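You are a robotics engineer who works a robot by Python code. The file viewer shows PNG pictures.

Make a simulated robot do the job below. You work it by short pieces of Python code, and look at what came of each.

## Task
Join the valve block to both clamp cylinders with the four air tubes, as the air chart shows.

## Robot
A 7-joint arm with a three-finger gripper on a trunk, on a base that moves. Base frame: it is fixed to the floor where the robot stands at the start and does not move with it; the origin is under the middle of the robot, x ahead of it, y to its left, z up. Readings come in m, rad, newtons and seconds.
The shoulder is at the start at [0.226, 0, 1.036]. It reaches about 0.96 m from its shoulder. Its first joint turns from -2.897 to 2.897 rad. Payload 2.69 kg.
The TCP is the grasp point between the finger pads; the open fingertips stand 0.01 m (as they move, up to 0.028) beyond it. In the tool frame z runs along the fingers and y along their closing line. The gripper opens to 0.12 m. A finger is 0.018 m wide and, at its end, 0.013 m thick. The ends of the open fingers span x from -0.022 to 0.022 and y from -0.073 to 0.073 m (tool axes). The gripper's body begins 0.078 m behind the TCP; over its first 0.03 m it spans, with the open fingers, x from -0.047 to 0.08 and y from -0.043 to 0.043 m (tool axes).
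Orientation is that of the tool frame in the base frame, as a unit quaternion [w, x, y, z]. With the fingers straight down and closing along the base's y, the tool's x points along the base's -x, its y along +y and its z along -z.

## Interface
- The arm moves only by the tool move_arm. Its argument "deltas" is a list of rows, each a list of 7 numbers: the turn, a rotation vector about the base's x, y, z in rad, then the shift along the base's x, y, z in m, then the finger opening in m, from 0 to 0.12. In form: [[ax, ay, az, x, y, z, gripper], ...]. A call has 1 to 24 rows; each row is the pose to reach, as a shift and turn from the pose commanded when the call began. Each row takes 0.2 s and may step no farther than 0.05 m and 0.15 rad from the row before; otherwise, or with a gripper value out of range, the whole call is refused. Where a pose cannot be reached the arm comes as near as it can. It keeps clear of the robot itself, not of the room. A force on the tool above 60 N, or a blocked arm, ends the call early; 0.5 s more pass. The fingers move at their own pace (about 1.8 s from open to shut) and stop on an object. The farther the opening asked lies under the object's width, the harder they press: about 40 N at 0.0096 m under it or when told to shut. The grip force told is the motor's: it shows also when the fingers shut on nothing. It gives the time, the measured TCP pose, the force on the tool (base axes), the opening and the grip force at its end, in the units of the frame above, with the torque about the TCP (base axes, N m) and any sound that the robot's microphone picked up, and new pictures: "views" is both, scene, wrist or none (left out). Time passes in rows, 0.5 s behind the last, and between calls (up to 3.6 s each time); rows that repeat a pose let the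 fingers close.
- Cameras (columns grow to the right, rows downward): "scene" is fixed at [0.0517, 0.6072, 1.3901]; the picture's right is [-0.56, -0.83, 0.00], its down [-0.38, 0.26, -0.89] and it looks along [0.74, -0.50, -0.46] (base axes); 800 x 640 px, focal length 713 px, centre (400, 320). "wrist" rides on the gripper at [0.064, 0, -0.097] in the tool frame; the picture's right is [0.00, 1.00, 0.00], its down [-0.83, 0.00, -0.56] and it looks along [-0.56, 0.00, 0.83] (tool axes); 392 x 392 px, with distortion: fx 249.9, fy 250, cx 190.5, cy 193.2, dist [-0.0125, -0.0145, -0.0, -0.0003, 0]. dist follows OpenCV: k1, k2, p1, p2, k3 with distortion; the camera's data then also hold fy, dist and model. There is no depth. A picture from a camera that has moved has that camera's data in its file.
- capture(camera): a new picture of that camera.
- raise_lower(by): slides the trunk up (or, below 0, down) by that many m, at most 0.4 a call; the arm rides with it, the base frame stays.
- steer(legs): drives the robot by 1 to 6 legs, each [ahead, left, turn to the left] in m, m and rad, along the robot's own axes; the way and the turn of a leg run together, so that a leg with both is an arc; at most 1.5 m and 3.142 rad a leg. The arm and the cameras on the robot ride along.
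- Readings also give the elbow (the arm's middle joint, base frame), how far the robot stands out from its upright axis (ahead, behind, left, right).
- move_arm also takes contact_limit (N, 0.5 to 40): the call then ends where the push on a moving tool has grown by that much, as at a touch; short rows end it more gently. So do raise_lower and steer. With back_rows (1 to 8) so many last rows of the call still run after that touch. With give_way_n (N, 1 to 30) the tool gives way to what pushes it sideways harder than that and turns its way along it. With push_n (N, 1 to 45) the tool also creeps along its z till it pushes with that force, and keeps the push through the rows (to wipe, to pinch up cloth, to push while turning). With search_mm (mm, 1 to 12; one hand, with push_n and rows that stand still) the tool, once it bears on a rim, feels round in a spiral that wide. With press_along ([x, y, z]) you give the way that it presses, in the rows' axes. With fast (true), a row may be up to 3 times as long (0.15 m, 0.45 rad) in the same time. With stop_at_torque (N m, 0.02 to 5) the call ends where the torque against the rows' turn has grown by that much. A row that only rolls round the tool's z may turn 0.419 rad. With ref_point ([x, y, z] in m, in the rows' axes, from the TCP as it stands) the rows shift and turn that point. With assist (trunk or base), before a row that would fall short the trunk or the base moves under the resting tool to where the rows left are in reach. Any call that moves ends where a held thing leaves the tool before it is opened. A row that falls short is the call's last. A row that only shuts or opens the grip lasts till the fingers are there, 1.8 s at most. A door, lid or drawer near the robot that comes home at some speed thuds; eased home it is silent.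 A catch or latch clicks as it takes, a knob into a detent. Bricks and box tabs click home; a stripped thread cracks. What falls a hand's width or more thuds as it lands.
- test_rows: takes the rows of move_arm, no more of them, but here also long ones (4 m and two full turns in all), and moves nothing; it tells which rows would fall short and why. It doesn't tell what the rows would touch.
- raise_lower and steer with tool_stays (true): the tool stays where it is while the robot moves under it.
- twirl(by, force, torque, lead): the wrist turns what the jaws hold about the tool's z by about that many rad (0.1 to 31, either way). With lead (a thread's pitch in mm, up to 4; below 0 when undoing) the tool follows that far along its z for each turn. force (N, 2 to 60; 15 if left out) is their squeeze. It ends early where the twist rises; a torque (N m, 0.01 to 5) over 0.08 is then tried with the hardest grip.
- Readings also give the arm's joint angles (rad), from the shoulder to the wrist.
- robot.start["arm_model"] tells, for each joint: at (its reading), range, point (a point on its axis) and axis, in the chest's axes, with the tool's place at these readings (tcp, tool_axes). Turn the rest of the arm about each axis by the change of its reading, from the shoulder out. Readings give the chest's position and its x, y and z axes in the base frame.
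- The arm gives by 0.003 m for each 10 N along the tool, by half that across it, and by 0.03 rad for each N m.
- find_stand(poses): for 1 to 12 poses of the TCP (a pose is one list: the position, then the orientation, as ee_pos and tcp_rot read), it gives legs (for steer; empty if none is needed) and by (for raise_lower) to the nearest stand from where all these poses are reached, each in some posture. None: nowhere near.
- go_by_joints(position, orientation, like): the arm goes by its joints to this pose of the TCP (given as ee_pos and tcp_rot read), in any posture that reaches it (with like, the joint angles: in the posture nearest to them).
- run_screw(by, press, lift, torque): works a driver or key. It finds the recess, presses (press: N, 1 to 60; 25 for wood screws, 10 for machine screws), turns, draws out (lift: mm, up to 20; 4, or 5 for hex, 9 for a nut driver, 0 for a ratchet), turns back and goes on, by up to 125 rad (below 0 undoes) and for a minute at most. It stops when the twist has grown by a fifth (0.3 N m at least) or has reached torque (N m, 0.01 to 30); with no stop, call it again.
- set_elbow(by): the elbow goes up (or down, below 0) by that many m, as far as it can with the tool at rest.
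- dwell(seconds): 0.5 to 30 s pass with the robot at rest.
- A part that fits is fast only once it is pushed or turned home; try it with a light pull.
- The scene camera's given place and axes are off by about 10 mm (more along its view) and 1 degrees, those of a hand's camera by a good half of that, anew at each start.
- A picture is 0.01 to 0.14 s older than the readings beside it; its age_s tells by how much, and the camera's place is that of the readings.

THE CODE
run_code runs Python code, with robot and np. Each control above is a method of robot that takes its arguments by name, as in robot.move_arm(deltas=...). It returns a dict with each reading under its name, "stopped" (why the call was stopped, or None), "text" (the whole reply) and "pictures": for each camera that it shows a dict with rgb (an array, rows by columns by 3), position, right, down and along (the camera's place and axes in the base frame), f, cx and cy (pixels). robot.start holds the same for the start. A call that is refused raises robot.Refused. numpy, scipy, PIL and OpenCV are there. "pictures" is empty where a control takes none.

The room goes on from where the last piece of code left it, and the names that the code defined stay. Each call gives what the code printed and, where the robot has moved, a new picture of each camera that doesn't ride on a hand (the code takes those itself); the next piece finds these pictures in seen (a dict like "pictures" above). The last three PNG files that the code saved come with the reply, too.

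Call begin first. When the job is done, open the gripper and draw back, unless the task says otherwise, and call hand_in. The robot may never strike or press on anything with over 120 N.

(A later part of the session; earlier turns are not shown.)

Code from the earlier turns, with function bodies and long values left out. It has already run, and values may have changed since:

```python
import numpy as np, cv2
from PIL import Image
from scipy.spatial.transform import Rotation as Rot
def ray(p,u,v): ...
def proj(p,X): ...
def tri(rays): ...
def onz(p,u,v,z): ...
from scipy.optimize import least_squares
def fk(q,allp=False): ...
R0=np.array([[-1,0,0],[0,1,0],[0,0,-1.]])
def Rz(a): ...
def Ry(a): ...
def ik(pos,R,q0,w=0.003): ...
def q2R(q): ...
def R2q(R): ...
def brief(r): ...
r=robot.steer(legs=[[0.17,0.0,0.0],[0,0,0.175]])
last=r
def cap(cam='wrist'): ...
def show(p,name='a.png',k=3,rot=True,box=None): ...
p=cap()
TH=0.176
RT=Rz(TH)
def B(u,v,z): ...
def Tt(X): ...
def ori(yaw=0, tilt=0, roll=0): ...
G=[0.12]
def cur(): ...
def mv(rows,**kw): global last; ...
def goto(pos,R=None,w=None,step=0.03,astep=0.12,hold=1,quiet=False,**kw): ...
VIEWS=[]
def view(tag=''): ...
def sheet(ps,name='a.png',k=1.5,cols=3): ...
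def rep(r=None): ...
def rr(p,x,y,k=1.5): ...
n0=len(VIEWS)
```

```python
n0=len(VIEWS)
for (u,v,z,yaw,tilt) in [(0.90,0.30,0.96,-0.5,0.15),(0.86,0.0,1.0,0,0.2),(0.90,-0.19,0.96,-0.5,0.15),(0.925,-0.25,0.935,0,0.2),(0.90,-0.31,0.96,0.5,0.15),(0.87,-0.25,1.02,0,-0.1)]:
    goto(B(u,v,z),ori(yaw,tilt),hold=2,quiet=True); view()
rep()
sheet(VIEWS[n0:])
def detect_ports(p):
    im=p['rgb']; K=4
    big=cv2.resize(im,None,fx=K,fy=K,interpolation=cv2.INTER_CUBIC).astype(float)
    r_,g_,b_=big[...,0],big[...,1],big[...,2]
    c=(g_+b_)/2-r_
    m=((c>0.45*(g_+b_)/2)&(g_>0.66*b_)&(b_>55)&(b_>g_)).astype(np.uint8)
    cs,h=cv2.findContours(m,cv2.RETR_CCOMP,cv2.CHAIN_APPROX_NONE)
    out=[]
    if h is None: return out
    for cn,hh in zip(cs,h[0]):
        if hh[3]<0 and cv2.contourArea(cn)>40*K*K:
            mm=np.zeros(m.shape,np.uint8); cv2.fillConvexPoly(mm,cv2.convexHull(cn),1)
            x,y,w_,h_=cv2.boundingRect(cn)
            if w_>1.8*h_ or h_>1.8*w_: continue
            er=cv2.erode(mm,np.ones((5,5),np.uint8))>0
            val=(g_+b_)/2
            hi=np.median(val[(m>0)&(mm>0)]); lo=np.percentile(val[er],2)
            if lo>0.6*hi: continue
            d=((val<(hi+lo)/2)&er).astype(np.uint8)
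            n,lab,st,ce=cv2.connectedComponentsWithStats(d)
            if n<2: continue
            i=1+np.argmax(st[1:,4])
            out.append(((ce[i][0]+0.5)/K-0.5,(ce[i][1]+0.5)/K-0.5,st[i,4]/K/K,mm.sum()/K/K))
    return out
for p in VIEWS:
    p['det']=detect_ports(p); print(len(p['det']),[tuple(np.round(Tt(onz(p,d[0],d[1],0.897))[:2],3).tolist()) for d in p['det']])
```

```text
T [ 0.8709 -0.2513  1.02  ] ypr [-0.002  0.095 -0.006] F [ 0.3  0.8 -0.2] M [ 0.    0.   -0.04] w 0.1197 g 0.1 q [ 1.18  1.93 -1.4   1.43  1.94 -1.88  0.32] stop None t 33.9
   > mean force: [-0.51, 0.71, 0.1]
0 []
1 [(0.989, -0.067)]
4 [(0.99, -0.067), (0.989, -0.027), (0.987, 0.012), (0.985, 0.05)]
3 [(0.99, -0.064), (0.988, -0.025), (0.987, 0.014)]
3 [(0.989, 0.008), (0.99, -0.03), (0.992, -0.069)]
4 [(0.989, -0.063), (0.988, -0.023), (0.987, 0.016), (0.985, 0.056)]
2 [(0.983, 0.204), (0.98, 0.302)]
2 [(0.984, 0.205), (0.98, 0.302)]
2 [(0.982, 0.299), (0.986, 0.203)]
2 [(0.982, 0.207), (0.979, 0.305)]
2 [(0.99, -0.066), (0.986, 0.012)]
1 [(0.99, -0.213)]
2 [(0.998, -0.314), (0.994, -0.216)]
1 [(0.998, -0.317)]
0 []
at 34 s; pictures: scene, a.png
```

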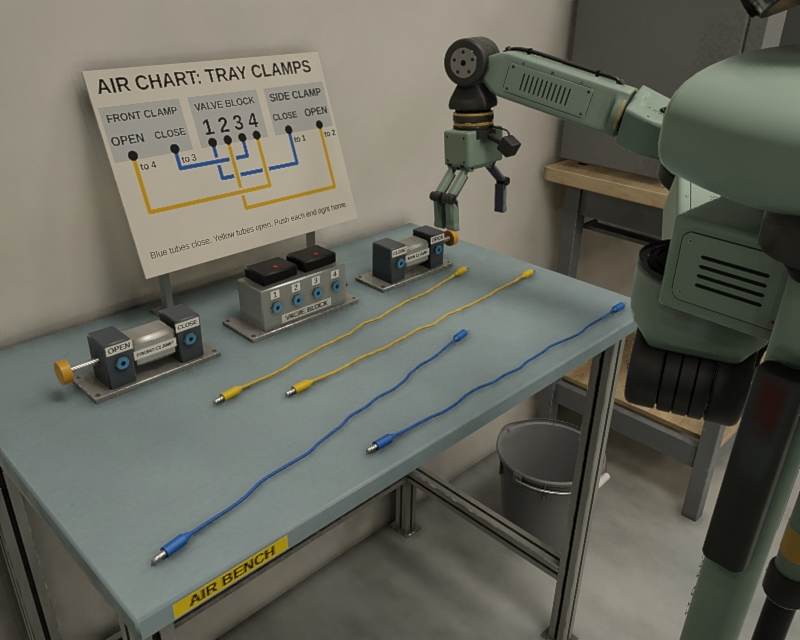

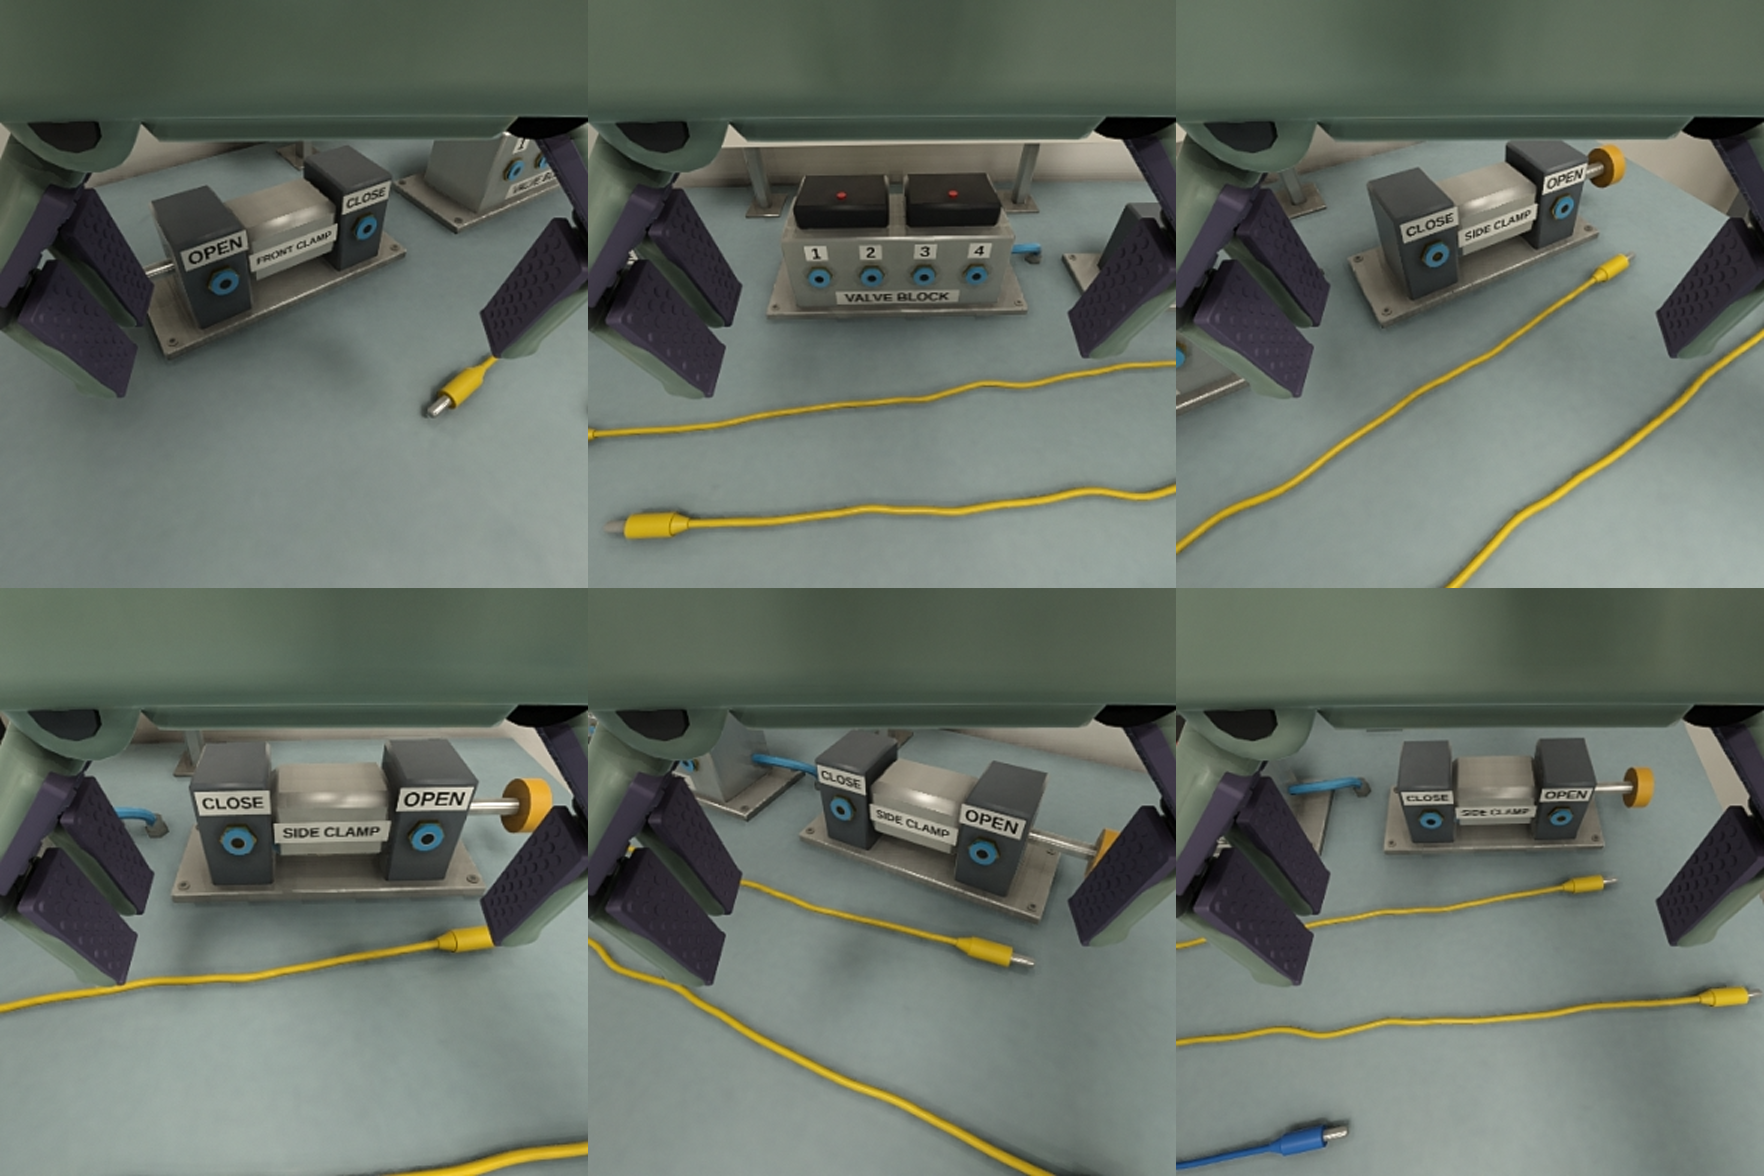

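```python
PORT0=dict(FO=(0.98,0.302),FC=(0.984,0.204),V1=(0.985,0.052),V2=(0.987,0.013),V3=(0.989,-0.026),V4=(0.99,-0.066),SC=(0.993,-0.215),SO=(0.997,-0.315))
def find_hole(p,uv,rad):
    K=6;n=int(rad*1.6)+4
    u0,v0=int(round(uv[0])),int(round(uv[1]))
    if min(u0,v0)<n or max(u0,v0)>391-n: return None
    pa=p['rgb'][v0-n:v0+n+1,u0-n:u0+n+1]
    big=cv2.resize(pa,None,fx=K,fy=K,interpolation=cv2.INTER_CUBIC).astype(float)
    r_,g_,b_=big[...,0],big[...,1],big[...,2]
    c=b_-r_
    if c.max()<45: return None
    m=(c>0.55*np.percentile(c,98)).astype(np.uint8)
    nn,lab,st,ce=cv2.connectedComponentsWithStats(m); i=1+np.argmax(st[1:,4])
    ys,xs=np.nonzero(lab==i); hull=cv2.convexHull(np.c_[xs,ys])
    mm=np.zeros(m.shape,np.uint8); cv2.fillConvexPoly(mm,hull,1)
    if mm.sum()/K/K<0.5*np.pi*rad*rad: return None
    er=cv2.erode(mm,np.ones((7,7),np.uint8))>0
    val=big@[0.3,0.59,0.11]
    hi=np.median(val[(lab==i)]); lo=np.percentile(val[er],2)
    if lo>0.7*hi: return None
    d=((val<(hi+lo)/2)&er).astype(np.uint8)
    nn,lab,st,ce=cv2.connectedComponentsWithStats(d); i=1+np.argmax(st[1:,4])
    return np.array([(ce[i][0]+0.5)/K-0.5+u0-n,(ce[i][1]+0.5)/K-0.5+v0-n]),st[i,4]/K/K
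OBS=[]
for i,p in enumerate(VIEWS):
    for nme,(u,v) in PORT0.items():
        X=B(u,v,0.897); dep=(X-p['position'])@p['along']
        if dep<0.05: continue
        uv=proj(p,X)[0]
        if uv[1]>295: continue
        f=find_hole(p,uv,0.008*250/dep)
        if f is not None: OBS.append((i,nme,f[0],f[1],dep))
print(len(OBS))
def corr(p,c):
    Rc=np.array([p['right'],p['down'],p['along']]).T
    U,_,Vt=np.linalg.svd(Rc);Rc=U@Vt
    Rn=Rc@Rot.from_rotvec(c[:3]).as_matrix()
    q=dict(p); q['position']=p['position']+Rc@c[3:6]; q['right'],q['down'],q['along']=Rn.T
    return q
names=list(PORT0)
def res(x):
    c=x[:6];P=x[6:].reshape(-1,3);o=[]
    cv=[corr(p,c) for p in VIEWS]
    for i,nme,uv,a,dep in OBS: o+=list(proj(cv[i],P[names.index(nme)])[0]-uv)
    return np.r_[o,c[:3]/0.01*0.3,c[3:]/0.005*0.3]
x0=np.r_[np.zeros(6),np.ravel([B(*PORT0[n],0.897) for n in names])]
sol=least_squares(res,x0,loss='soft_l1',f_scale=0.5,x_scale=0.01)
print(sol.x[:6].round(4))
cov=np.linalg.inv(sol.jac.T@sol.jac)*0.3**2; sd=np.sqrt(np.diag(cov)); print(sd[:6].round(4))
for n,P,sd_ in zip(names,sol.x[6:].reshape(-1,3),sd[6:].reshape(-1,3)): print(n,Tt(P).round(4),sd_.round(4))
rs_=res(sol.x)[:-6].reshape(-1,2)
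for o,e in zip(OBS,rs_): print(o[0],o[1],e.round(2),round(2*np.sqrt(o[3]/np.pi)*o[4]/250,4),end=' | ')
```

```text
46
[-0.0093  0.0062  0.0096  0.0021  0.0055 -0.0046]
[0.0011 0.0011 0.0012 0.0003 0.0009 0.0008]
FO [0.9853 0.3066 0.9034] [0.0004 0.0004 0.0011]
FC [0.9877 0.2074 0.9035] [0.0004 0.0003 0.0011]
V1 [0.9922 0.0567 0.9025] [0.0004 0.0003 0.001 ]
V2 [0.9928 0.0166 0.9029] [0.0003 0.0003 0.0011]
V3 [ 0.9935 -0.0234  0.903 ] [0.0003 0.0003 0.0011]
V4 [ 0.9946 -0.0632  0.903 ] [0.0003 0.0003 0.0011]
SC [ 0.9984 -0.2128  0.9028] [0.0006 0.0004 0.0011]
SO [ 1.0014 -0.3126  0.9025] [0.0006 0.0003 0.0012]
0 V1 [-0.51 -0.09] 0.0055 | 0 V2 [-0.32 -0.05] 0.0056 | 0 V3 [-0.28 -0.05] 0.0055 | 0 V4 [-0.19 -0.12] 0.0051 | 0 SC [-0.08  0.01] 0.0052 | 0 SO [-0.08  0.06] 0.0054 | 1 V1 [-0.05 -0.12] 0.0054 | 1 V2 [ 0.17 -0.09] 0.0055 | 1 V3 [ 0.24 -0.08] 0.0056 | 1 V4 [ 0.24 -0.03] 0.0054 | 2 V1 [ 0.24 -0.04] 0.0058 | 2 V2 [ 0.48 -0.05] 0.0058 | 2 V3 [ 0.47 -0.06] 0.0059 | 2 V4 [ 0.59 -0.09] 0.0057 | 3 V2 [-1.78  0.04] 0.0057 | 3 V3 [-1.82  0.08] 0.0058 | 3 V4 [-1.94  0.1 ] 0.0056 | 4 V1 [-0.49  0.17] 0.0045 | 4 V2 [0.02 0.32] 0.0048 | 4 V3 [0.03 0.32] 0.005 | 4 V4 [0.02 0.28] 0.0053 | 5 V1 [-0.05 -0.15] 0.0056 | 5 V2 [-0.14 -0.2 ] 0.0054 | 5 V3 [-0.06 -0.32] 0.0051 | 5 V4 [ 0.01 -0.35] 0.0048 | 6 FO [-0.23 -0.26] 0.0055 | 6 FC [ 0.08 -0.18] 0.0053 | 7 FO [-0.05  0.27] 0.0056 | 7 FC [-0.35  0.49] 0.0056 | 8 FO [ 0.23 -0.37] 0.0049 | 8 FC [ 0.22 -0.59] 0.0053 | 9 FO [0.27 0.19] 0.0056 | 9 FC [0.4  0.15] 0.0049 | 9 V1 [-0.19  0.1 ] 0.0044 | 10 V1 [0.51 0.17] 0.0053 | 10 V2 [0.36 0.19] 0.0054 | 10 V3 [0.07 0.13] 0.0056 | 10 V4 [-0.09  0.09] 0.0055 | 11 SC [0.73 0.74] 0.0056 | 11 SO [0.84 0.62] 0.0047 | 12 SC [-0.77 -0.88] 0.0058 | 12 SO [-0.87 -0.66] 0.0056 | 13 SC [0.42 0.2 ] 0.0051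 | 13 SO [0.22 0.04] 0.0056 | 14 SC [ 0.01 -0.12] 0.0051 | 14 SO [0.16 0.05] 0.0048 |
at 34 s; pictures: none, as the robot has not moved
```

```python
CAL=sol.x[:6].copy()
PORT={n:Tt(P) for n,P in zip(names,sol.x[6:].reshape(-1,3))}
def cview(tag=''): return corr(view(tag),CAL)
goto(B(0.87,0.12,1.0),ori(0.8,0),quiet=True)
goto(B(0.895,0.16,0.95),ori(1.65,0),hold=3); a=cview()
goto(B(0.875,0.18,0.92),ori(0.0,0),w=0.08,hold=3); b=cview()
goto(B(0.875,0.18,0.92),ori(0.0,0),w=0.014,hold=9); c=cview()
sheet([a,b,c],k=2)
show(b,'b.png',k=6,box=(110,60,270,200))
show(a,'c.png',k=6,box=(110,60,270,200))
```

```text
T [0.8961 0.1609 0.9503] ypr [ 1.653e+00 -2.000e-03  1.000e-03] F [ 0.5  0.5 -0.2] M [0.   0.01 0.02] w 0.1197 g 0.1 q [ 0.45  1.78 -1.4   1.57  1.79 -1.73 -0.49] stop None t 39.2
   > mean force: [-0.03, -0.01, 0.01]
T [0.8736 0.1807 0.9203] ypr [ 0.006  0.    -0.002] F [-0.3 -0.7 -0.5] M [-0.02  0.01  0.  ] w 0.0801 g 0.1 q [ 0.44  1.88 -1.55  1.65  1.88 -1.57  1.21] stop None t 42.7
   > mean force: [0.22, -0.03, -0.15]
T [0.8771 0.1789 0.9217] ypr [-0.004  0.002 -0.002] F [-0.  -0.2 -0.5] M [ 0.01 -0.    0.04] w 0.0143 g 0.1 q [ 0.44  1.88 -1.55  1.64  1.88 -1.57  1.21] stop None t 44.8
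   > mean force: [0.04, -0.03, 0.07]
at 45 s; pictures: scene, b.png, c.png
```

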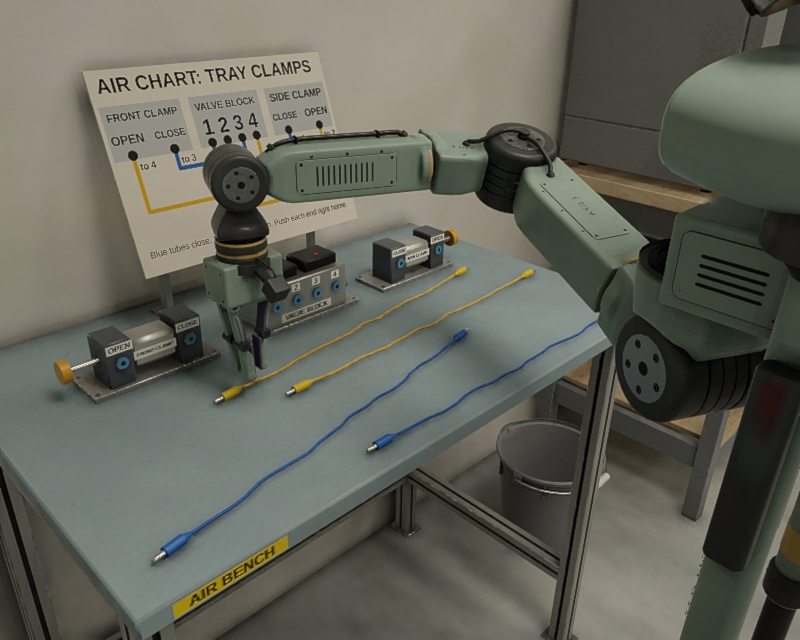

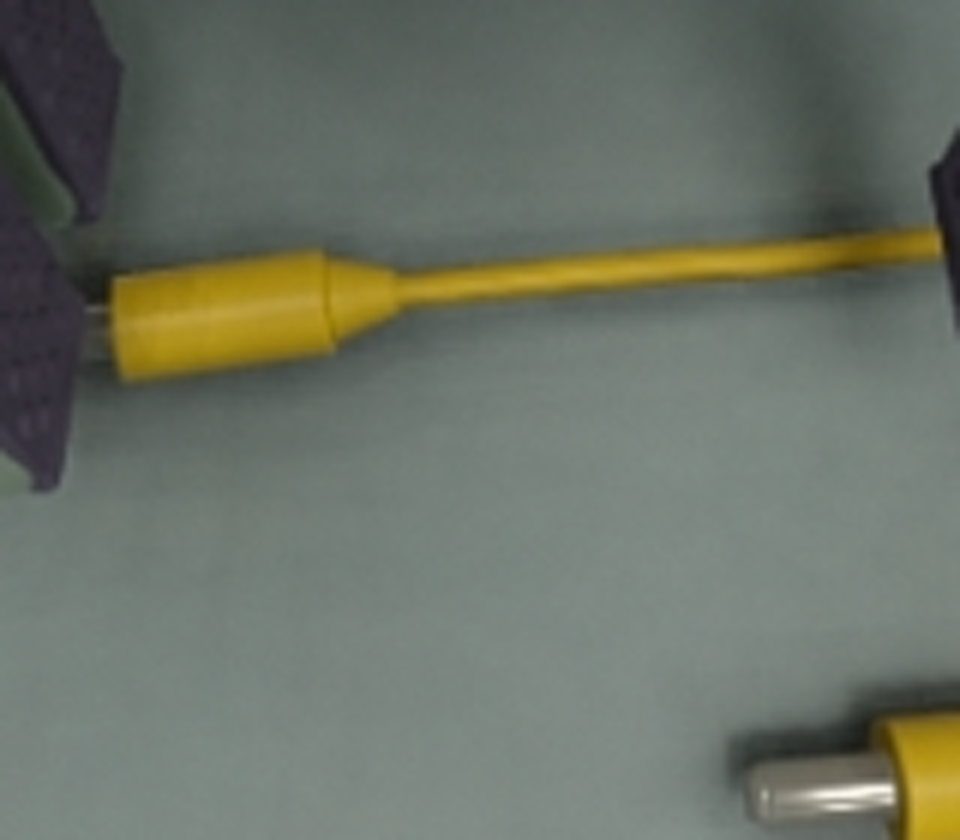

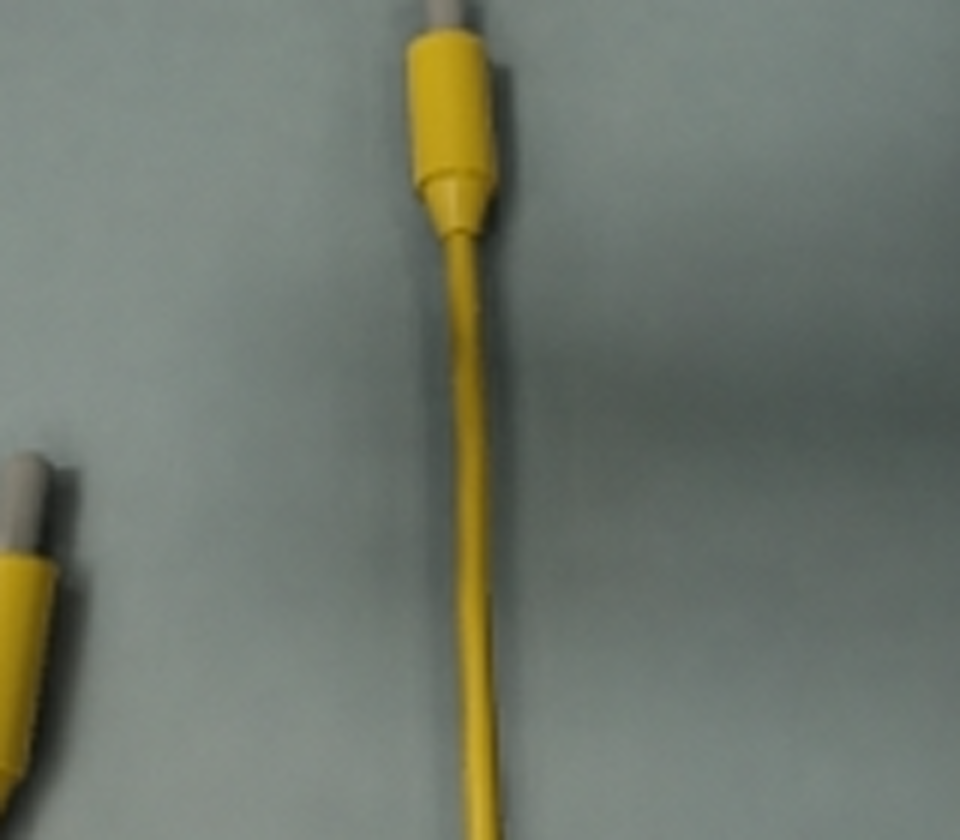

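```python
from scipy import ndimage as ndi
def softmask(p,col):
    im=p['rgb'].astype(float); r_,g_,b_=im[...,0],im[...,1],im[...,2]
    if col=='y': return ((r_+g_)/2-b_)/((r_+g_)/2+10)
    return (b_-r_)/(b_+10)
THR=dict(y=0.42,b=0.42)
def edgepts(p,col):
    from skimage import measure
    cs=measure.find_contours(softmask(p,col),THR[col])
    return np.vstack(cs)[:,::-1]
try:
    import skimage; print('skimage ok')
except Exception as e:
    print('no skimage')
    def edgepts(p,col):
        m=softmask(p,col)-THR[col]; o=[]
        a,b=m[:,:-1],m[:,1:]; y,x=np.nonzero(a*b<0); o.append(np.c_[x+a[y,x]/(a[y,x]-b[y,x]),y])
        a,b=m[:-1],m[1:]; y,x=np.nonzero(a*b<0); o.append(np.c_[x,y+a[y,x]/(a[y,x]-b[y,x])])
        return np.vstack(o)
ang=np.linspace(0,2*np.pi,32,endpoint=False)
def circ(c,d,r):
    e1=np.cross(d,[0.01,0.02,1]);e1/=np.linalg.norm(e1);e2=np.cross(d,e1)
    return c+r*(np.outer(np.cos(ang),e1)+np.outer(np.sin(ang),e2))
def sdist(poly,P):
    h=cv2.convexHull(poly.astype(np.float32),returnPoints=False)[:,0]; A=poly[h];Bq=np.roll(A,-1,0);E=Bq-A
    D=P[:,None]-A[None]; t=np.clip((D*E).sum(2)/((E*E).sum(1)+1e-12),0,1)
    dist=np.linalg.norm(D-t[...,None]*E,axis=2).min(1)
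    cr=E[None,:,0]*D[...,1]-E[None,:,1]*D[...,0]
    ins=(cr>=0).all(1)|(cr<=0).all(1)
    return np.where(ins,-dist,dist)
def dirv(yaw,pit): return np.array([np.cos(yaw)*np.cos(pit),np.sin(yaw)*np.cos(pit),np.sin(pit)])
def polys(p,F,d,sh):
    r,L,r2,r3,Lt=sh
    return [proj(p,np.vstack([circ(F,d,r),circ(F-L*d,d,r)])),proj(p,np.vstack([circ(F-L*d,d,r2),circ(F-(L+Lt)*d,d,r3)]))]
def plugsd(p,F,d,sh,P):
    return np.min([sdist(q,P) for q in polys(p,F,d,sh)],0)
vs=[corr(VIEWS[i],CAL) for i in (6,7,8,9)]+[a,b]
# init by triangulating front/back
def inv(x,y,k,box): return box[2]-0.5-(x+0.5)/k, box[3]-0.5-(y+0.5)/k
Fx,e=tri([ray(a,*inv(446,45,6,(110,60,270,200))),ray(b,*inv(117,328,6,(110,60,270,200))),rr(vs[1],966-588,1119-588)]);print(Tt(Fx),e)
Bx,e=tri([ray(a,*inv(460,240,6,(110,60,270,200))),ray(b,*inv(398,291,6,(110,60,270,200))),rr(vs[1],1043-588,1104-588)]);print(Tt(Bx),e)
x=np.r_[Fx,np.arctan2(*(Fx-Bx)[1::-1]),0,0.006,0.025,0.005,0.003,0.008]
for it in range(4):
    sel=[]
    for p in vs:
        P=edgepts(p,'y'); d=dirv(x[3],x[4]); sdv=plugsd(p,x[:3],d,x[5:],P)
        tail=proj(p,x[:3]-(x[6]+x[9])*d)[0]; dep=(x[:3]-p['position'])@p['along']
        sel.append(P[(abs(sdv)<(4 if it==0 else 2))&(np.linalg.norm(P-tail,axis=1)>0.0035*250/dep)])
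    f=lambda x:np.concatenate([plugsd(p,x[:3],dirv(x[3],x[4]),x[5:],P) for p,P in zip(vs,sel) if len(P)])
    so=least_squares(f,x,loss='soft_l1',f_scale=0.4,x_scale=[1e-3]*3+[0.05]*2+[1e-3]*5); x=so.x
print(Tt(x[:3]),x[3]-TH,x[4],x[5:].round(4),np.std(so.fun),[len(q) for q in sel])
sheet([c],k=3,cols=1)
```

```text
no skimage
[0.88122857 0.22479808 0.86505393] [np.float64(0.0008946651267927433), np.float64(0.0011748195136123344), np.float64(0.0003655697782693567)]
[0.88647459 0.19321764 0.86322162] [np.float64(0.0006697580727585543), np.float64(0.0012288160591463508), np.float64(0.0007354982259835807)]
[0.88191145 0.22451911 0.86601699] 1.7152990700018518 0.04408075883258475 [0.0059 0.0242 0.0027 0.0007 0.0783] 0.7749326152897561 [236, 322, 376, 139, 239, 126]
at 45 s; pictures: a.png
```

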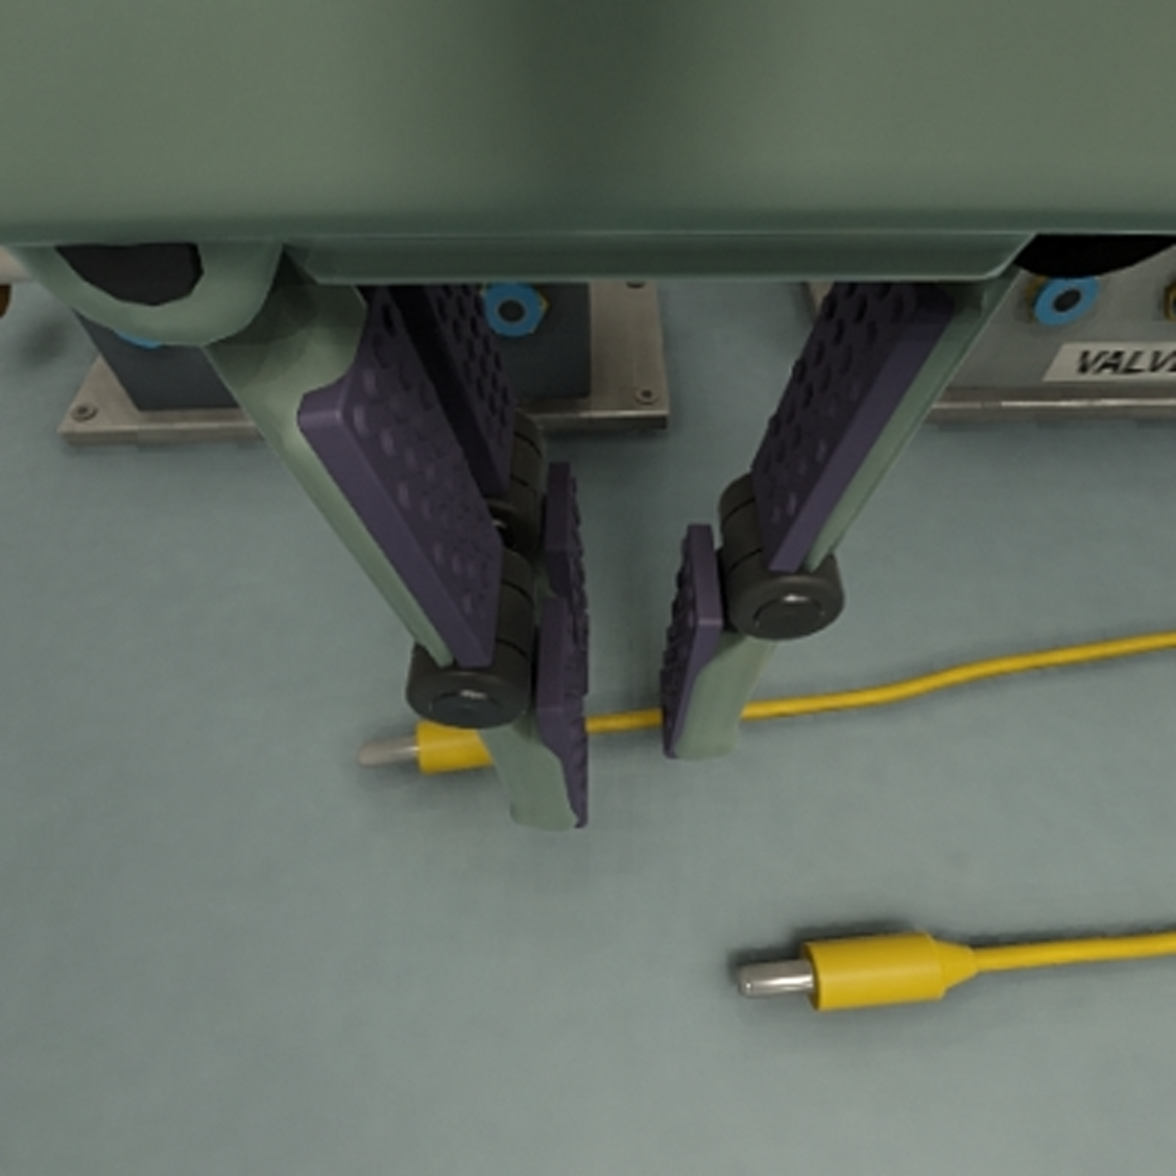

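```python
offs=[];rots=[]
for p in VIEWS:
    Rc=np.array([p['right'],p['down'],p['along']]).T
    offs.append(p['R'].T@(p['position']-p['ee'])); rots.append(p['R'].T@Rc)
print(np.mean(offs,0).round(4),np.std(offs,0).round(4))
Rm=Rot.from_matrix(rots).mean(); print(Rm.as_matrix().round(4), np.std([(Rm.inv()*Rot.from_matrix(r_)).as_rotvec() for r_ in rots],0))
MOUNT=dict(position=np.mean(offs,0),right=Rm.as_matrix()[:,0],down=Rm.as_matrix()[:,1],along=Rm.as_matrix()[:,2],f=249.9,fy=250.,cx=190.5,cy=193.2,dist=VIEWS[0]['dist'])
TC=corr(MOUNT,CAL); print(TC)
def draw(p,pts,name,k=3,box=(0,0,392,392),cam=None,col=(255,0,0)):
    im=cv2.resize(p['rgb'],None,fx=k,fy=k,interpolation=cv2.INTER_CUBIC).copy()
    for uv in proj(cam or p,np.array(pts)):
        cv2.circle(im,(int(round((uv[0]+0.5)*k-0.5)),int(round((uv[1]+0.5)*k-0.5))),2,col,-1)
    im=im[box[1]*k:box[3]*k,box[0]*k:box[2]*k][::-1,::-1]
    if name: Image.fromarray(np.ascontiguousarray(im)).save(name)
    return im
w=0.0143/2
draw(c,[[0.022,w,z] for z in (-0.01,0,0.01,0.02,0.028)]+[[0.009,-w,z] for z in (-0.01,0,0.01,0.02,0.028)]+[[x_,w,0.028] for x_ in (0.004,-0.004,-0.022)],'a.png',k=6,box=(110,90,270,260),cam=TC)
w=0.1197/2
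draw(VIEWS[1],[[0.022,w,z] for z in (-0.01,0,0.01)]+[[0.009,-w,z] for z in (-0.01,0,0.01)]+[[x_,w,0.01] for x_ in (0.004,-0.004,-0.022)]+[[-0.009,-w,0.01]],'b.png',k=3,cam=TC);
```

```text
[ 0.0646 -0.0005 -0.097 ] [0.0005 0.0009 0.001 ]
[[ 4.500e-03 -8.313e-01 -5.558e-01]
 [ 1.000e+00  3.700e-03  2.500e-03]
 [-1.000e-04 -5.558e-01  8.313e-01]] [0.00125202 0.00151388 0.00133966]
{'position': array([ 0.06257282,  0.00165735, -0.10391524]), 'right': array([-3.77888686e-05,  9.99943408e-01, -1.06385759e-02]), 'down': array([-0.82610026, -0.0060263 , -0.56349094]), 'along': array([-0.56352317,  0.00876724,  0.82605374]), 'f': 249.9, 'fy': 250.0, 'cx': 190.5, 'cy': 193.2, 'dist': array([-0.0125, -0.0145, -0.    , -0.0003,  0.    ])}
at 45 s; pictures: a.png, b.png
```

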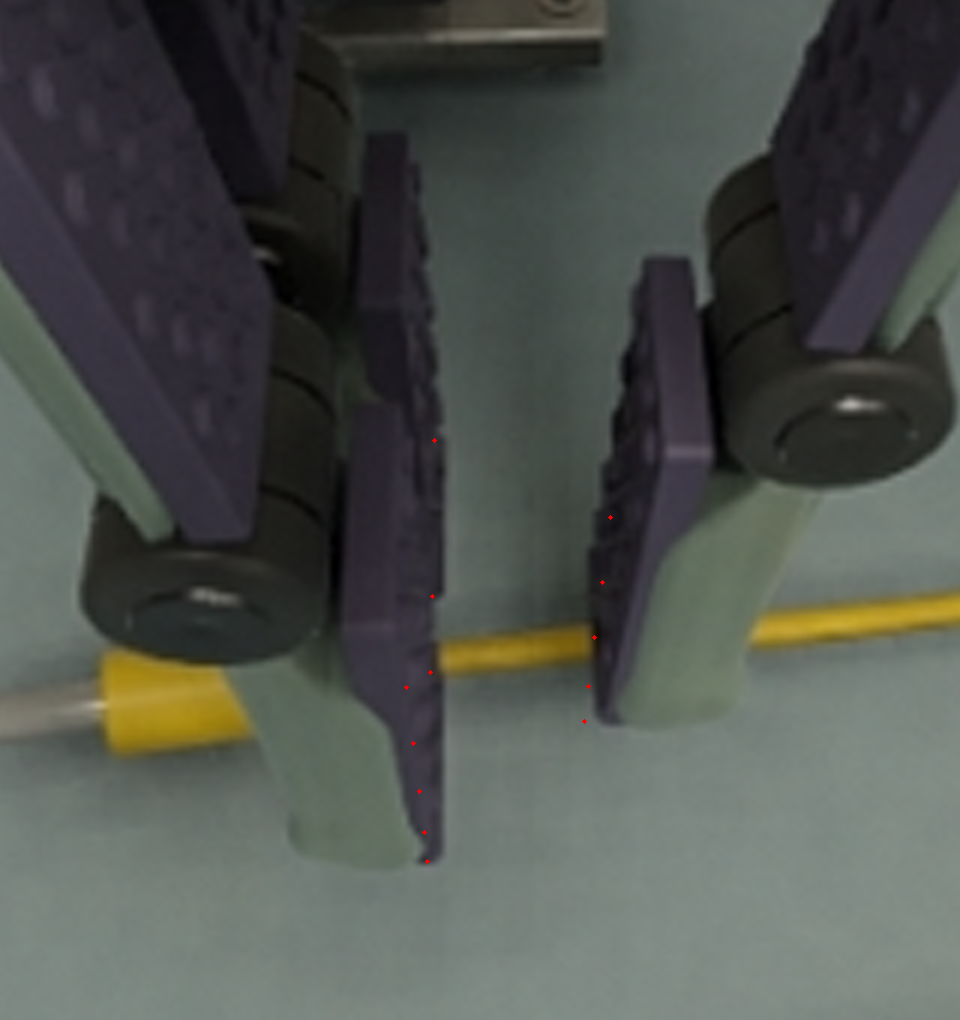

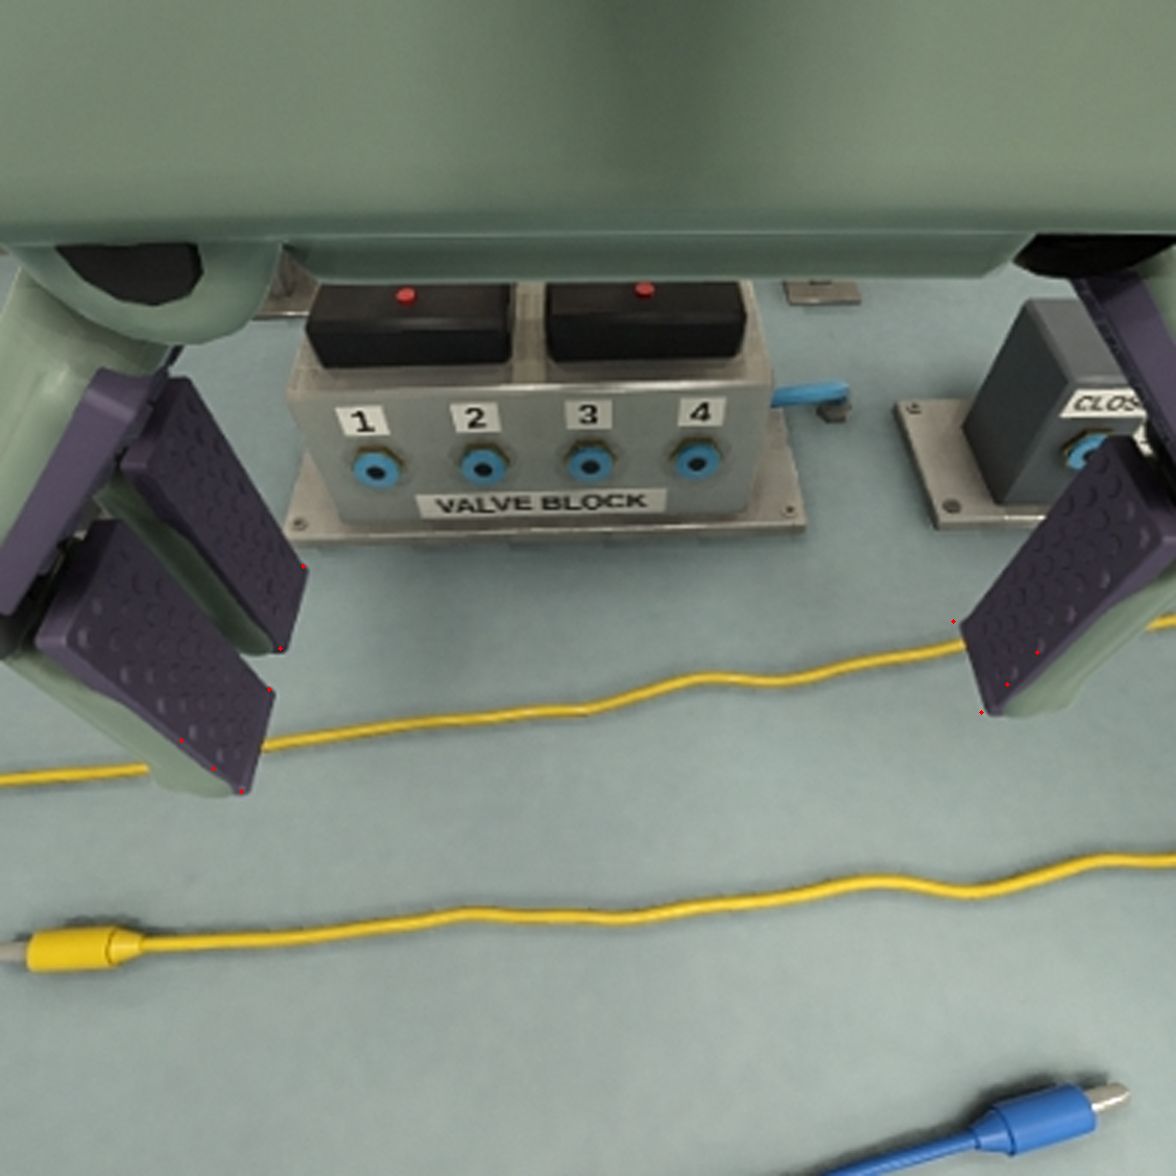

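```python
RM=Rm.as_matrix(); PM=MOUNT['position']
def toolpose(p):
    Rc=np.array([p['right'],p['down'],p['along']]).T
    U,_,Vt=np.linalg.svd(Rc);Rc=U@Vt
    R=Rc@RM.T; return p['position']-R@PM,R
def ypr(R): return Rot.from_matrix(RT.T@R@R0.T).as_euler('ZYX')
np.set_printoptions(suppress=True,linewidth=170)
CMD=[None,None]
def sync():
    p=cap(); a_,Ra=toolpose(p); b_,Rb=np.array(last['ee_pos']),q2R(last['tcp_rot'])
    CMD[0]=(a_+b_)/2; CMD[1]=Rot.from_matrix([Ra,Rb]).mean().as_matrix()
def cur(): return CMD[0],CMD[1]
def mv(rows,**kw):
    global last
    r=robot.move_arm(deltas=[[float(x) for x in row] for row in rows],**kw); last=r; G[0]=float(rows[-1][6])
    CMD[0]=CMD[0]+np.array(rows[-1][3:6]); CMD[1]=Rot.from_rotvec(rows[-1][:3]).as_matrix()@CMD[1]
    if r['stopped'] or 'push_n' in kw or 'give_way_n' in kw or np.linalg.norm(CMD[0]-r['ee_pos'])>0.012: sync()
    return r
def cmp():
    p=cap(); a_,Ra=toolpose(p)
    print('   cmd',Tt(CMD[0]).round(4),ypr(CMD[1]).round(3),'ee-cmd',(1000*Tt(last['ee_pos']-CMD[0])).round(1),'cam-cmd',(1000*Tt(a_-CMD[0])).round(1),(ypr(Ra)-ypr(CMD[1])).round(3))
sync()
for v,z in [(0.22,0.92),(0.26,0.92),(0.29,0.92),(0.29,0.91),(0.29,0.897)]:
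    goto(B(0.88,v,z),ori(0,0),hold=3,quiet=True); cmp()
r=goto(B(0.88,0.29,0.882),ori(0,0),step=0.0007,hold=0,contact_limit=4); cmp()
r=robot.dwell(seconds=0.6); last=r; rep()
```

```text
cmd [0.88 0.22 0.92] [0. 0. 0.] ee-cmd [-0.9  1.4  1. ] cam-cmd [-0.4  1.   1. ] [-0.004  0.003 -0.004]
   cmd [0.88 0.26 0.92] [0. 0. 0.] ee-cmd [-0.6  1.2  0.8] cam-cmd [-0.7  0.5  0.3] [-0.005  0.001 -0.001]
   cmd [0.88 0.29 0.92] [0. 0. 0.] ee-cmd [-0.2  0.3  1.2] cam-cmd [-0.8  1.   1.3] [-0.001 -0.002  0.003]
   cmd [0.88 0.29 0.91] [0. 0. 0.] ee-cmd [-0.1  0.6  0.7] cam-cmd [-0.2  1.   1.7] [-0.002 -0.001  0.003]
   cmd [0.88  0.29  0.897] [0. 0. 0.] ee-cmd [-0.6  0.9 -0.1] cam-cmd [-0.8 -0.4  0.7] [-0.001 -0.001  0.002]
T [0.879  0.2901 0.8888] ypr [-0.002 -0.002  0.002] F [ 0.3  0.4 -0.1] M [-0.02  0.01 -0.02] w 0.0143 g 0.1 q [ 0.15  1.83 -1.64  1.44  1.83 -1.53  1.28] stop stopped in row 18: the force on the tool changed by as much as was asked; the commanded pose now lies on the row's line, as far along as the tool got t 54.0
   > stopped in row 18: the force on the tool changed by as much as was asked; the commanded pose now lies on the row's line, as far along as the tool got
   cmd [0.879  0.2904 0.889 ] [-0.002 -0.002  0.002] ee-cmd [-0.  -0.3 -0.2] cam-cmd [0.  0.3 0.2] [-0.001  0.     0.001]
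T [0.8785 0.2897 0.8902] ypr [-0.002 -0.002  0.002] F [-0.1  0.5 -0.2] M [-0.01  0.    0.02] w 0.0143 g 0.1 q [ 0.15  1.83 -1.64  1.44  1.83 -1.54  1.28] stop None t 54.6
   > mean force: [-0.09, 0.28, 0.08]
at 55 s; pictures: scene
```

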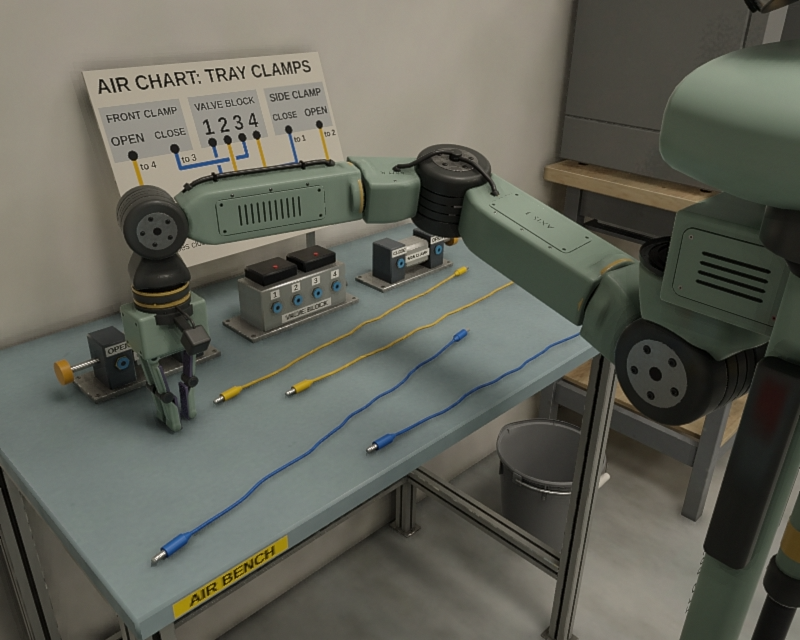

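```python
ZT=0.860; ZP=0.866
SH=np.array([0.006,0.024,0.005,0.003,0.008])
def fitplug(vs,col,F,yaw,z=ZP,freez=False,freesh=False,freepit=False,pit=0.,tol=(6,3,2,1.5),verbose=True):
    # F,yaw in the frame of cams
    x=np.r_[F[0],F[1],z,yaw,pit,SH]
    free=np.array([1,1,freez,1,freepit]+[freesh]*4+[0],bool)
    EP=[edgepts(p,col) for p in vs]
    for t in tol:
        sel=[]
        for p,P in zip(vs,EP):
            d=dirv(x[3],x[4]); c0=proj(p,x[:3]-0.016*d)[0]; P=P[np.linalg.norm(P-c0,axis=1)<70]
            sdv=plugsd(p,x[:3],d,x[5:],P) if len(P) else np.zeros(0)
            tail=proj(p,x[:3]-(x[6]+x[9]+0.001)*d)[0]; dep=(x[:3]-p['position'])@p['along']
            dirt=tail-c0; dirt/=np.linalg.norm(dirt)
            sel.append(P[(abs(sdv)<t)&((P-tail)@dirt<-0.002*250/dep)])
        def f(y):
            xx=x.copy(); xx[free]=y
            return np.concatenate([plugsd(p,xx[:3],dirv(xx[3],xx[4]),xx[5:],P) for p,P in zip(vs,sel) if len(P)])
        so=least_squares(f,x[free],loss='soft_l1',f_scale=0.4,x_scale=np.array([1e-3]*3+[0.05]*2+[1e-3]*5)[free]); x[free]=so.x
    if verbose: print('fit n',[len(q) for q in sel],'rms',np.std(so.fun).round(2),'mean',np.mean(so.fun).round(2))
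    return x
def overlay(p,x,cam=None,k=6,half=45):
    cam=cam or p; d=dirv(x[3],x[4])
    im=cv2.resize(p['rgb'],None,fx=k,fy=k,interpolation=cv2.INTER_CUBIC).copy()
    for q in polys(cam,x[:3],d,x[5:])+[proj(cam,np.vstack([circ(x[:3],d,0.003),circ(x[:3]+0.014*d,d,0.003)]))]:
        h=cv2.convexHull(np.round((q+0.5)*k-0.5).astype(np.int32)); cv2.polylines(im,[h],True,(255,0,0),1)
    c0=np.clip(proj(cam,x[:3]-0.008*d)[0],half,391-half).astype(int)
    return im[(c0[1]-half)*k:(c0[1]+half)*k,(c0[0]-half)*k:(c0[0]+half)*k][::-1,::-1]
def save(ims,name='a.png'): Image.fromarray(np.ascontiguousarray(np.hstack(ims))).save(name)
x2=fitplug([c,b],'y',B(0.836,0.148,0),1.65+TH,tol=(15,8,4,2)) if False else None
F0=onz(c,391.5-815/3,391.5-977/3,ZP)
x2=fitplug([c],'y',F0,1.68+TH,freesh=True); print(Tt(x2[:3]),x2[3]-TH,x2[5:])
x1=fitplug([a,b,vs[1],vs[2]],'y',B(0.8819,0.2245,0),1.715+TH); print(Tt(x1[:3]),x1[3]-TH,x1[5:])
goto(B(0.88,0.29,0.93),hold=0,quiet=True)
def grasp_pos(x,back=0.0228,z=0.8892): 
    P=x[:3]-back*dirv(x[3],0); P[2]=z; return P
goto(grasp_pos(x1,z=0.93),ori(x1[3]-TH,0),w=0.04,hold=2,quiet=True)
goto(grasp_pos(x1,z=0.905),ori(x1[3]-TH,0),w=0.04,hold=3); h=cview(); cmp()
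x3=fitplug([h],'y',x1[:3],x1[3]); print(Tt(x3[:3]),x3[3]-TH)
save([overlay(c,x2),overlay(h,x3),overlay(vs[1],x1)])
show(h,'b.png',k=2)
```

```text
fit n [148] rms 0.46 mean -0.05
[0.83452147 0.14417623 0.866     ] 1.6427295024787125 [0.00591486 0.02229734 0.0051749  0.00261782 0.008     ]
fit n [89, 22, 142, 146] rms 0.48 mean -0.16
[0.88169794 0.22456491 0.866     ] 1.73807661932786 [0.006 0.024 0.005 0.003 0.008]
T [0.8839 0.1999 0.9029] ypr [ 1.739  0.003 -0.002] F [ 0.2 -0.3  0.9] M [-0.    0.03  0.01] w 0.0401 g 0.0 q [ 0.38  1.74 -1.48  1.6   1.74 -1.66 -0.5 ] stop None t 60.7
   > mean force: [-0.37, -0.4, -0.03]
   cmd [0.8855 0.2021 0.905 ] [1.738 0.    0.   ] ee-cmd [-1.6 -2.2 -2.1] cam-cmd [-2.6 -1.6 -1.2] [-0.     0.002 -0.001]
fit n [132] rms 0.45 mean 0.09
[0.88122118 0.22547539 0.866     ] 1.7211958134469956
at 61 s; pictures: scene, a.png, b.png
```

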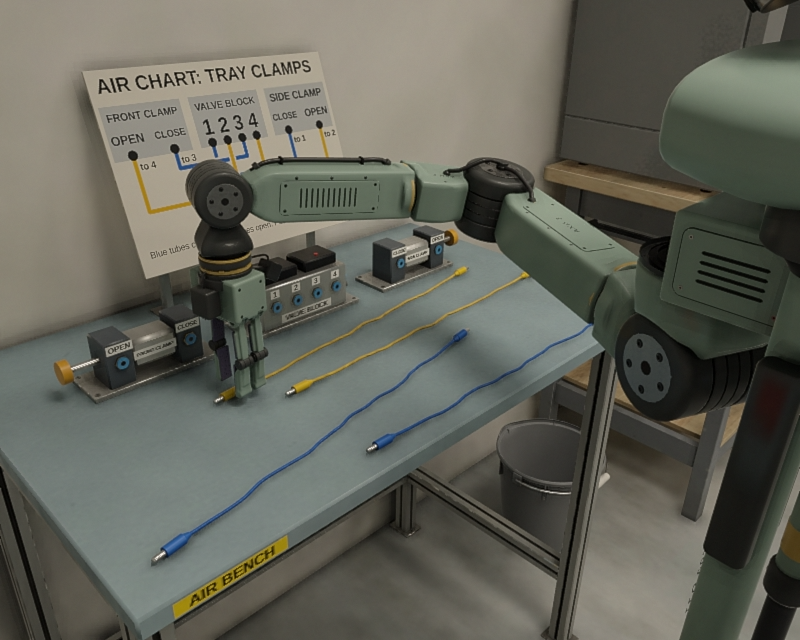

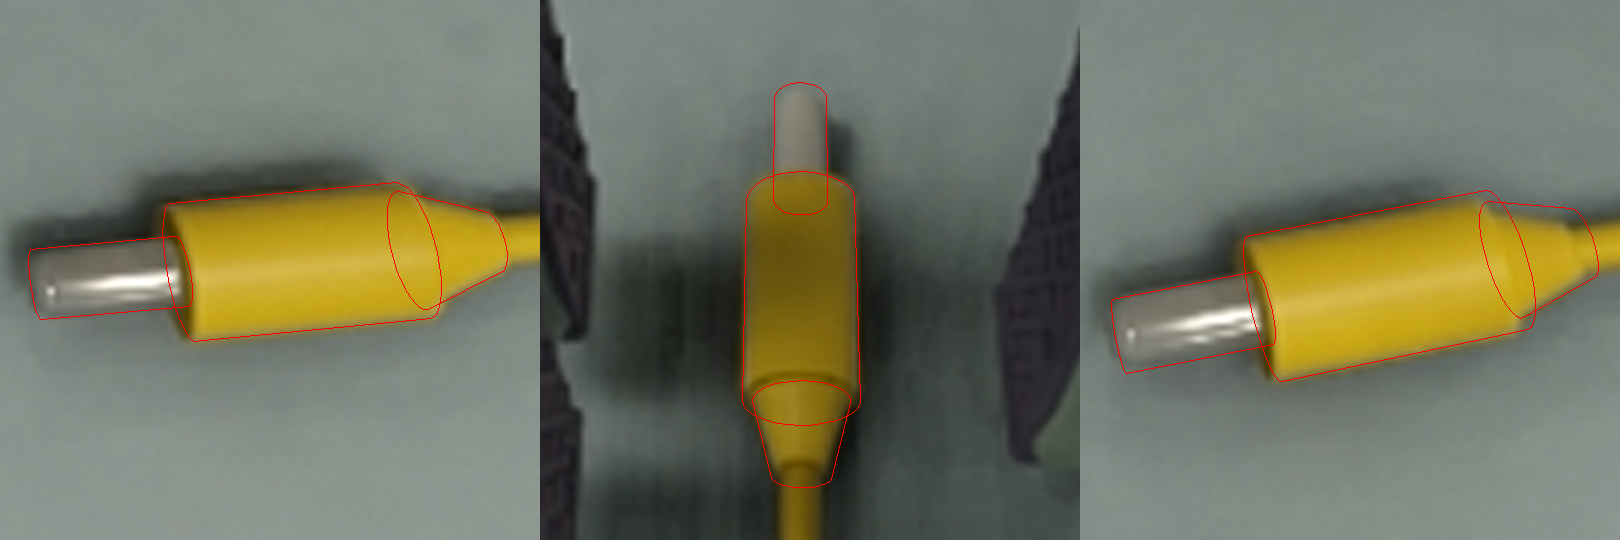

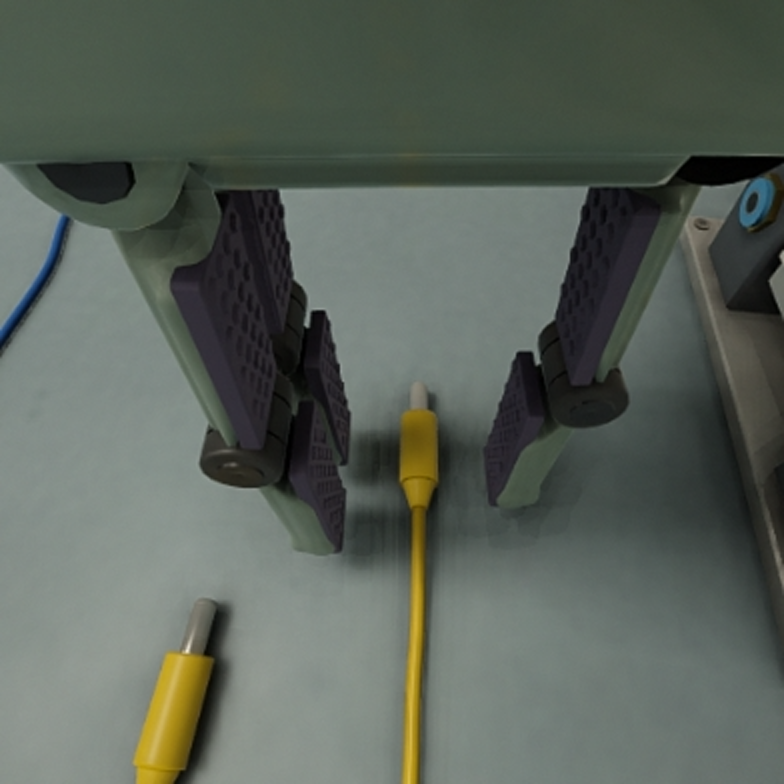

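```python
SH=np.array([0.006,0.022,0.0052,0.0026,0.008])
def resync(g=1.0):
    c0,c1=CMD[0].copy(),CMD[1].copy(); sync()
    CMD[0]=c0+g*(CMD[0]-c0); CMD[1]=Rot.from_rotvec(g*Rot.from_matrix(CMD[1]@c1.T).as_rotvec()).as_matrix()@c1
resync()
x3=fitplug([h],'y',x1[:3],x1[3]); print(Tt(x3[:3]),x3[3]-TH)
goto(grasp_pos(x3,back=0.022,z=0.895),ori(x3[3]-TH,0),w=0.026,hold=3,quiet=True); resync(0.6); h=cview(); cmp()
x3=fitplug([h],'y',x3[:3],x3[3]); print(Tt(x3[:3]),x3[3]-TH)
goto(grasp_pos(x3,back=0.022,z=0.8892),ori(x3[3]-TH,0),step=0.002,hold=2); cmp(); h1=cview()
goto(CMD[0],w=0.0,hold=5); h2=cview()
goto(CMD[0]+[0,0,0.04],step=0.01,hold=2); h3=cview()
def crop(p,box=(130,100,250,240),k=5): return cv2.resize(p['rgb'][box[1]:box[3],box[0]:box[2]],None,fx=k,fy=k,interpolation=cv2.INTER_CUBIC)[::-1,::-1]
save([crop(q) for q in (h1,h2,h3)])
```

```text
fit n [126] rms 0.52 mean 0.44
[0.88133463 0.22498252 0.866     ] 1.7143567504188717
   cmd [0.8854 0.2035 0.8955] [ 1.715 -0.003  0.   ] ee-cmd [0.8 1.  0. ] cam-cmd [ 0.5 -0.6  0.6] [ 0.003 -0.001  0.001]
fit n [136] rms 0.67 mean 0.36
[0.8827262  0.22325708 0.866     ] 1.7240312531576956
T [0.888  0.2025 0.889 ] ypr [ 1.726  0.004 -0.001] F [-0.5 -0.4  0.5] M [-0.   -0.01 -0.04] w 0.0264 g 0.2 q [ 0.37  1.72 -1.49  1.6   1.72 -1.65 -0.49] stop None t 62.9
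   > mean force: [-0.34, -0.54, -0.02]
   cmd [0.8861 0.2015 0.8892] [1.724 0.    0.   ] ee-cmd [ 1.9  1.  -0.2] cam-cmd [ 0.8 -0.5 -0.3] [ 0.     0.004 -0.002]
T [0.8869 0.202  0.8903] ypr [ 1.726  0.004 -0.001] F [-0.4 -0.1  0.8] M [-0.02  0.04  0.02] w 0.012 g 40.1 q [ 0.37  1.72 -1.49  1.6   1.72 -1.65 -0.49] stop None t 64.9
   > mean force: [-0.14, 0.13, 1.05]
T [0.8875 0.2027 0.9294] ypr [ 1.726  0.004 -0.001] F [-0.6  0.3 -0.5] M [0. 0. 0.] w 0.012 g 40.1 q [ 0.36  1.77 -1.44  1.56  1.76 -1.7  -0.5 ] stop None t 66.4
   > mean force: [-0.6, -0.03, -0.07]
at 66 s; pictures: scene, a.png
```

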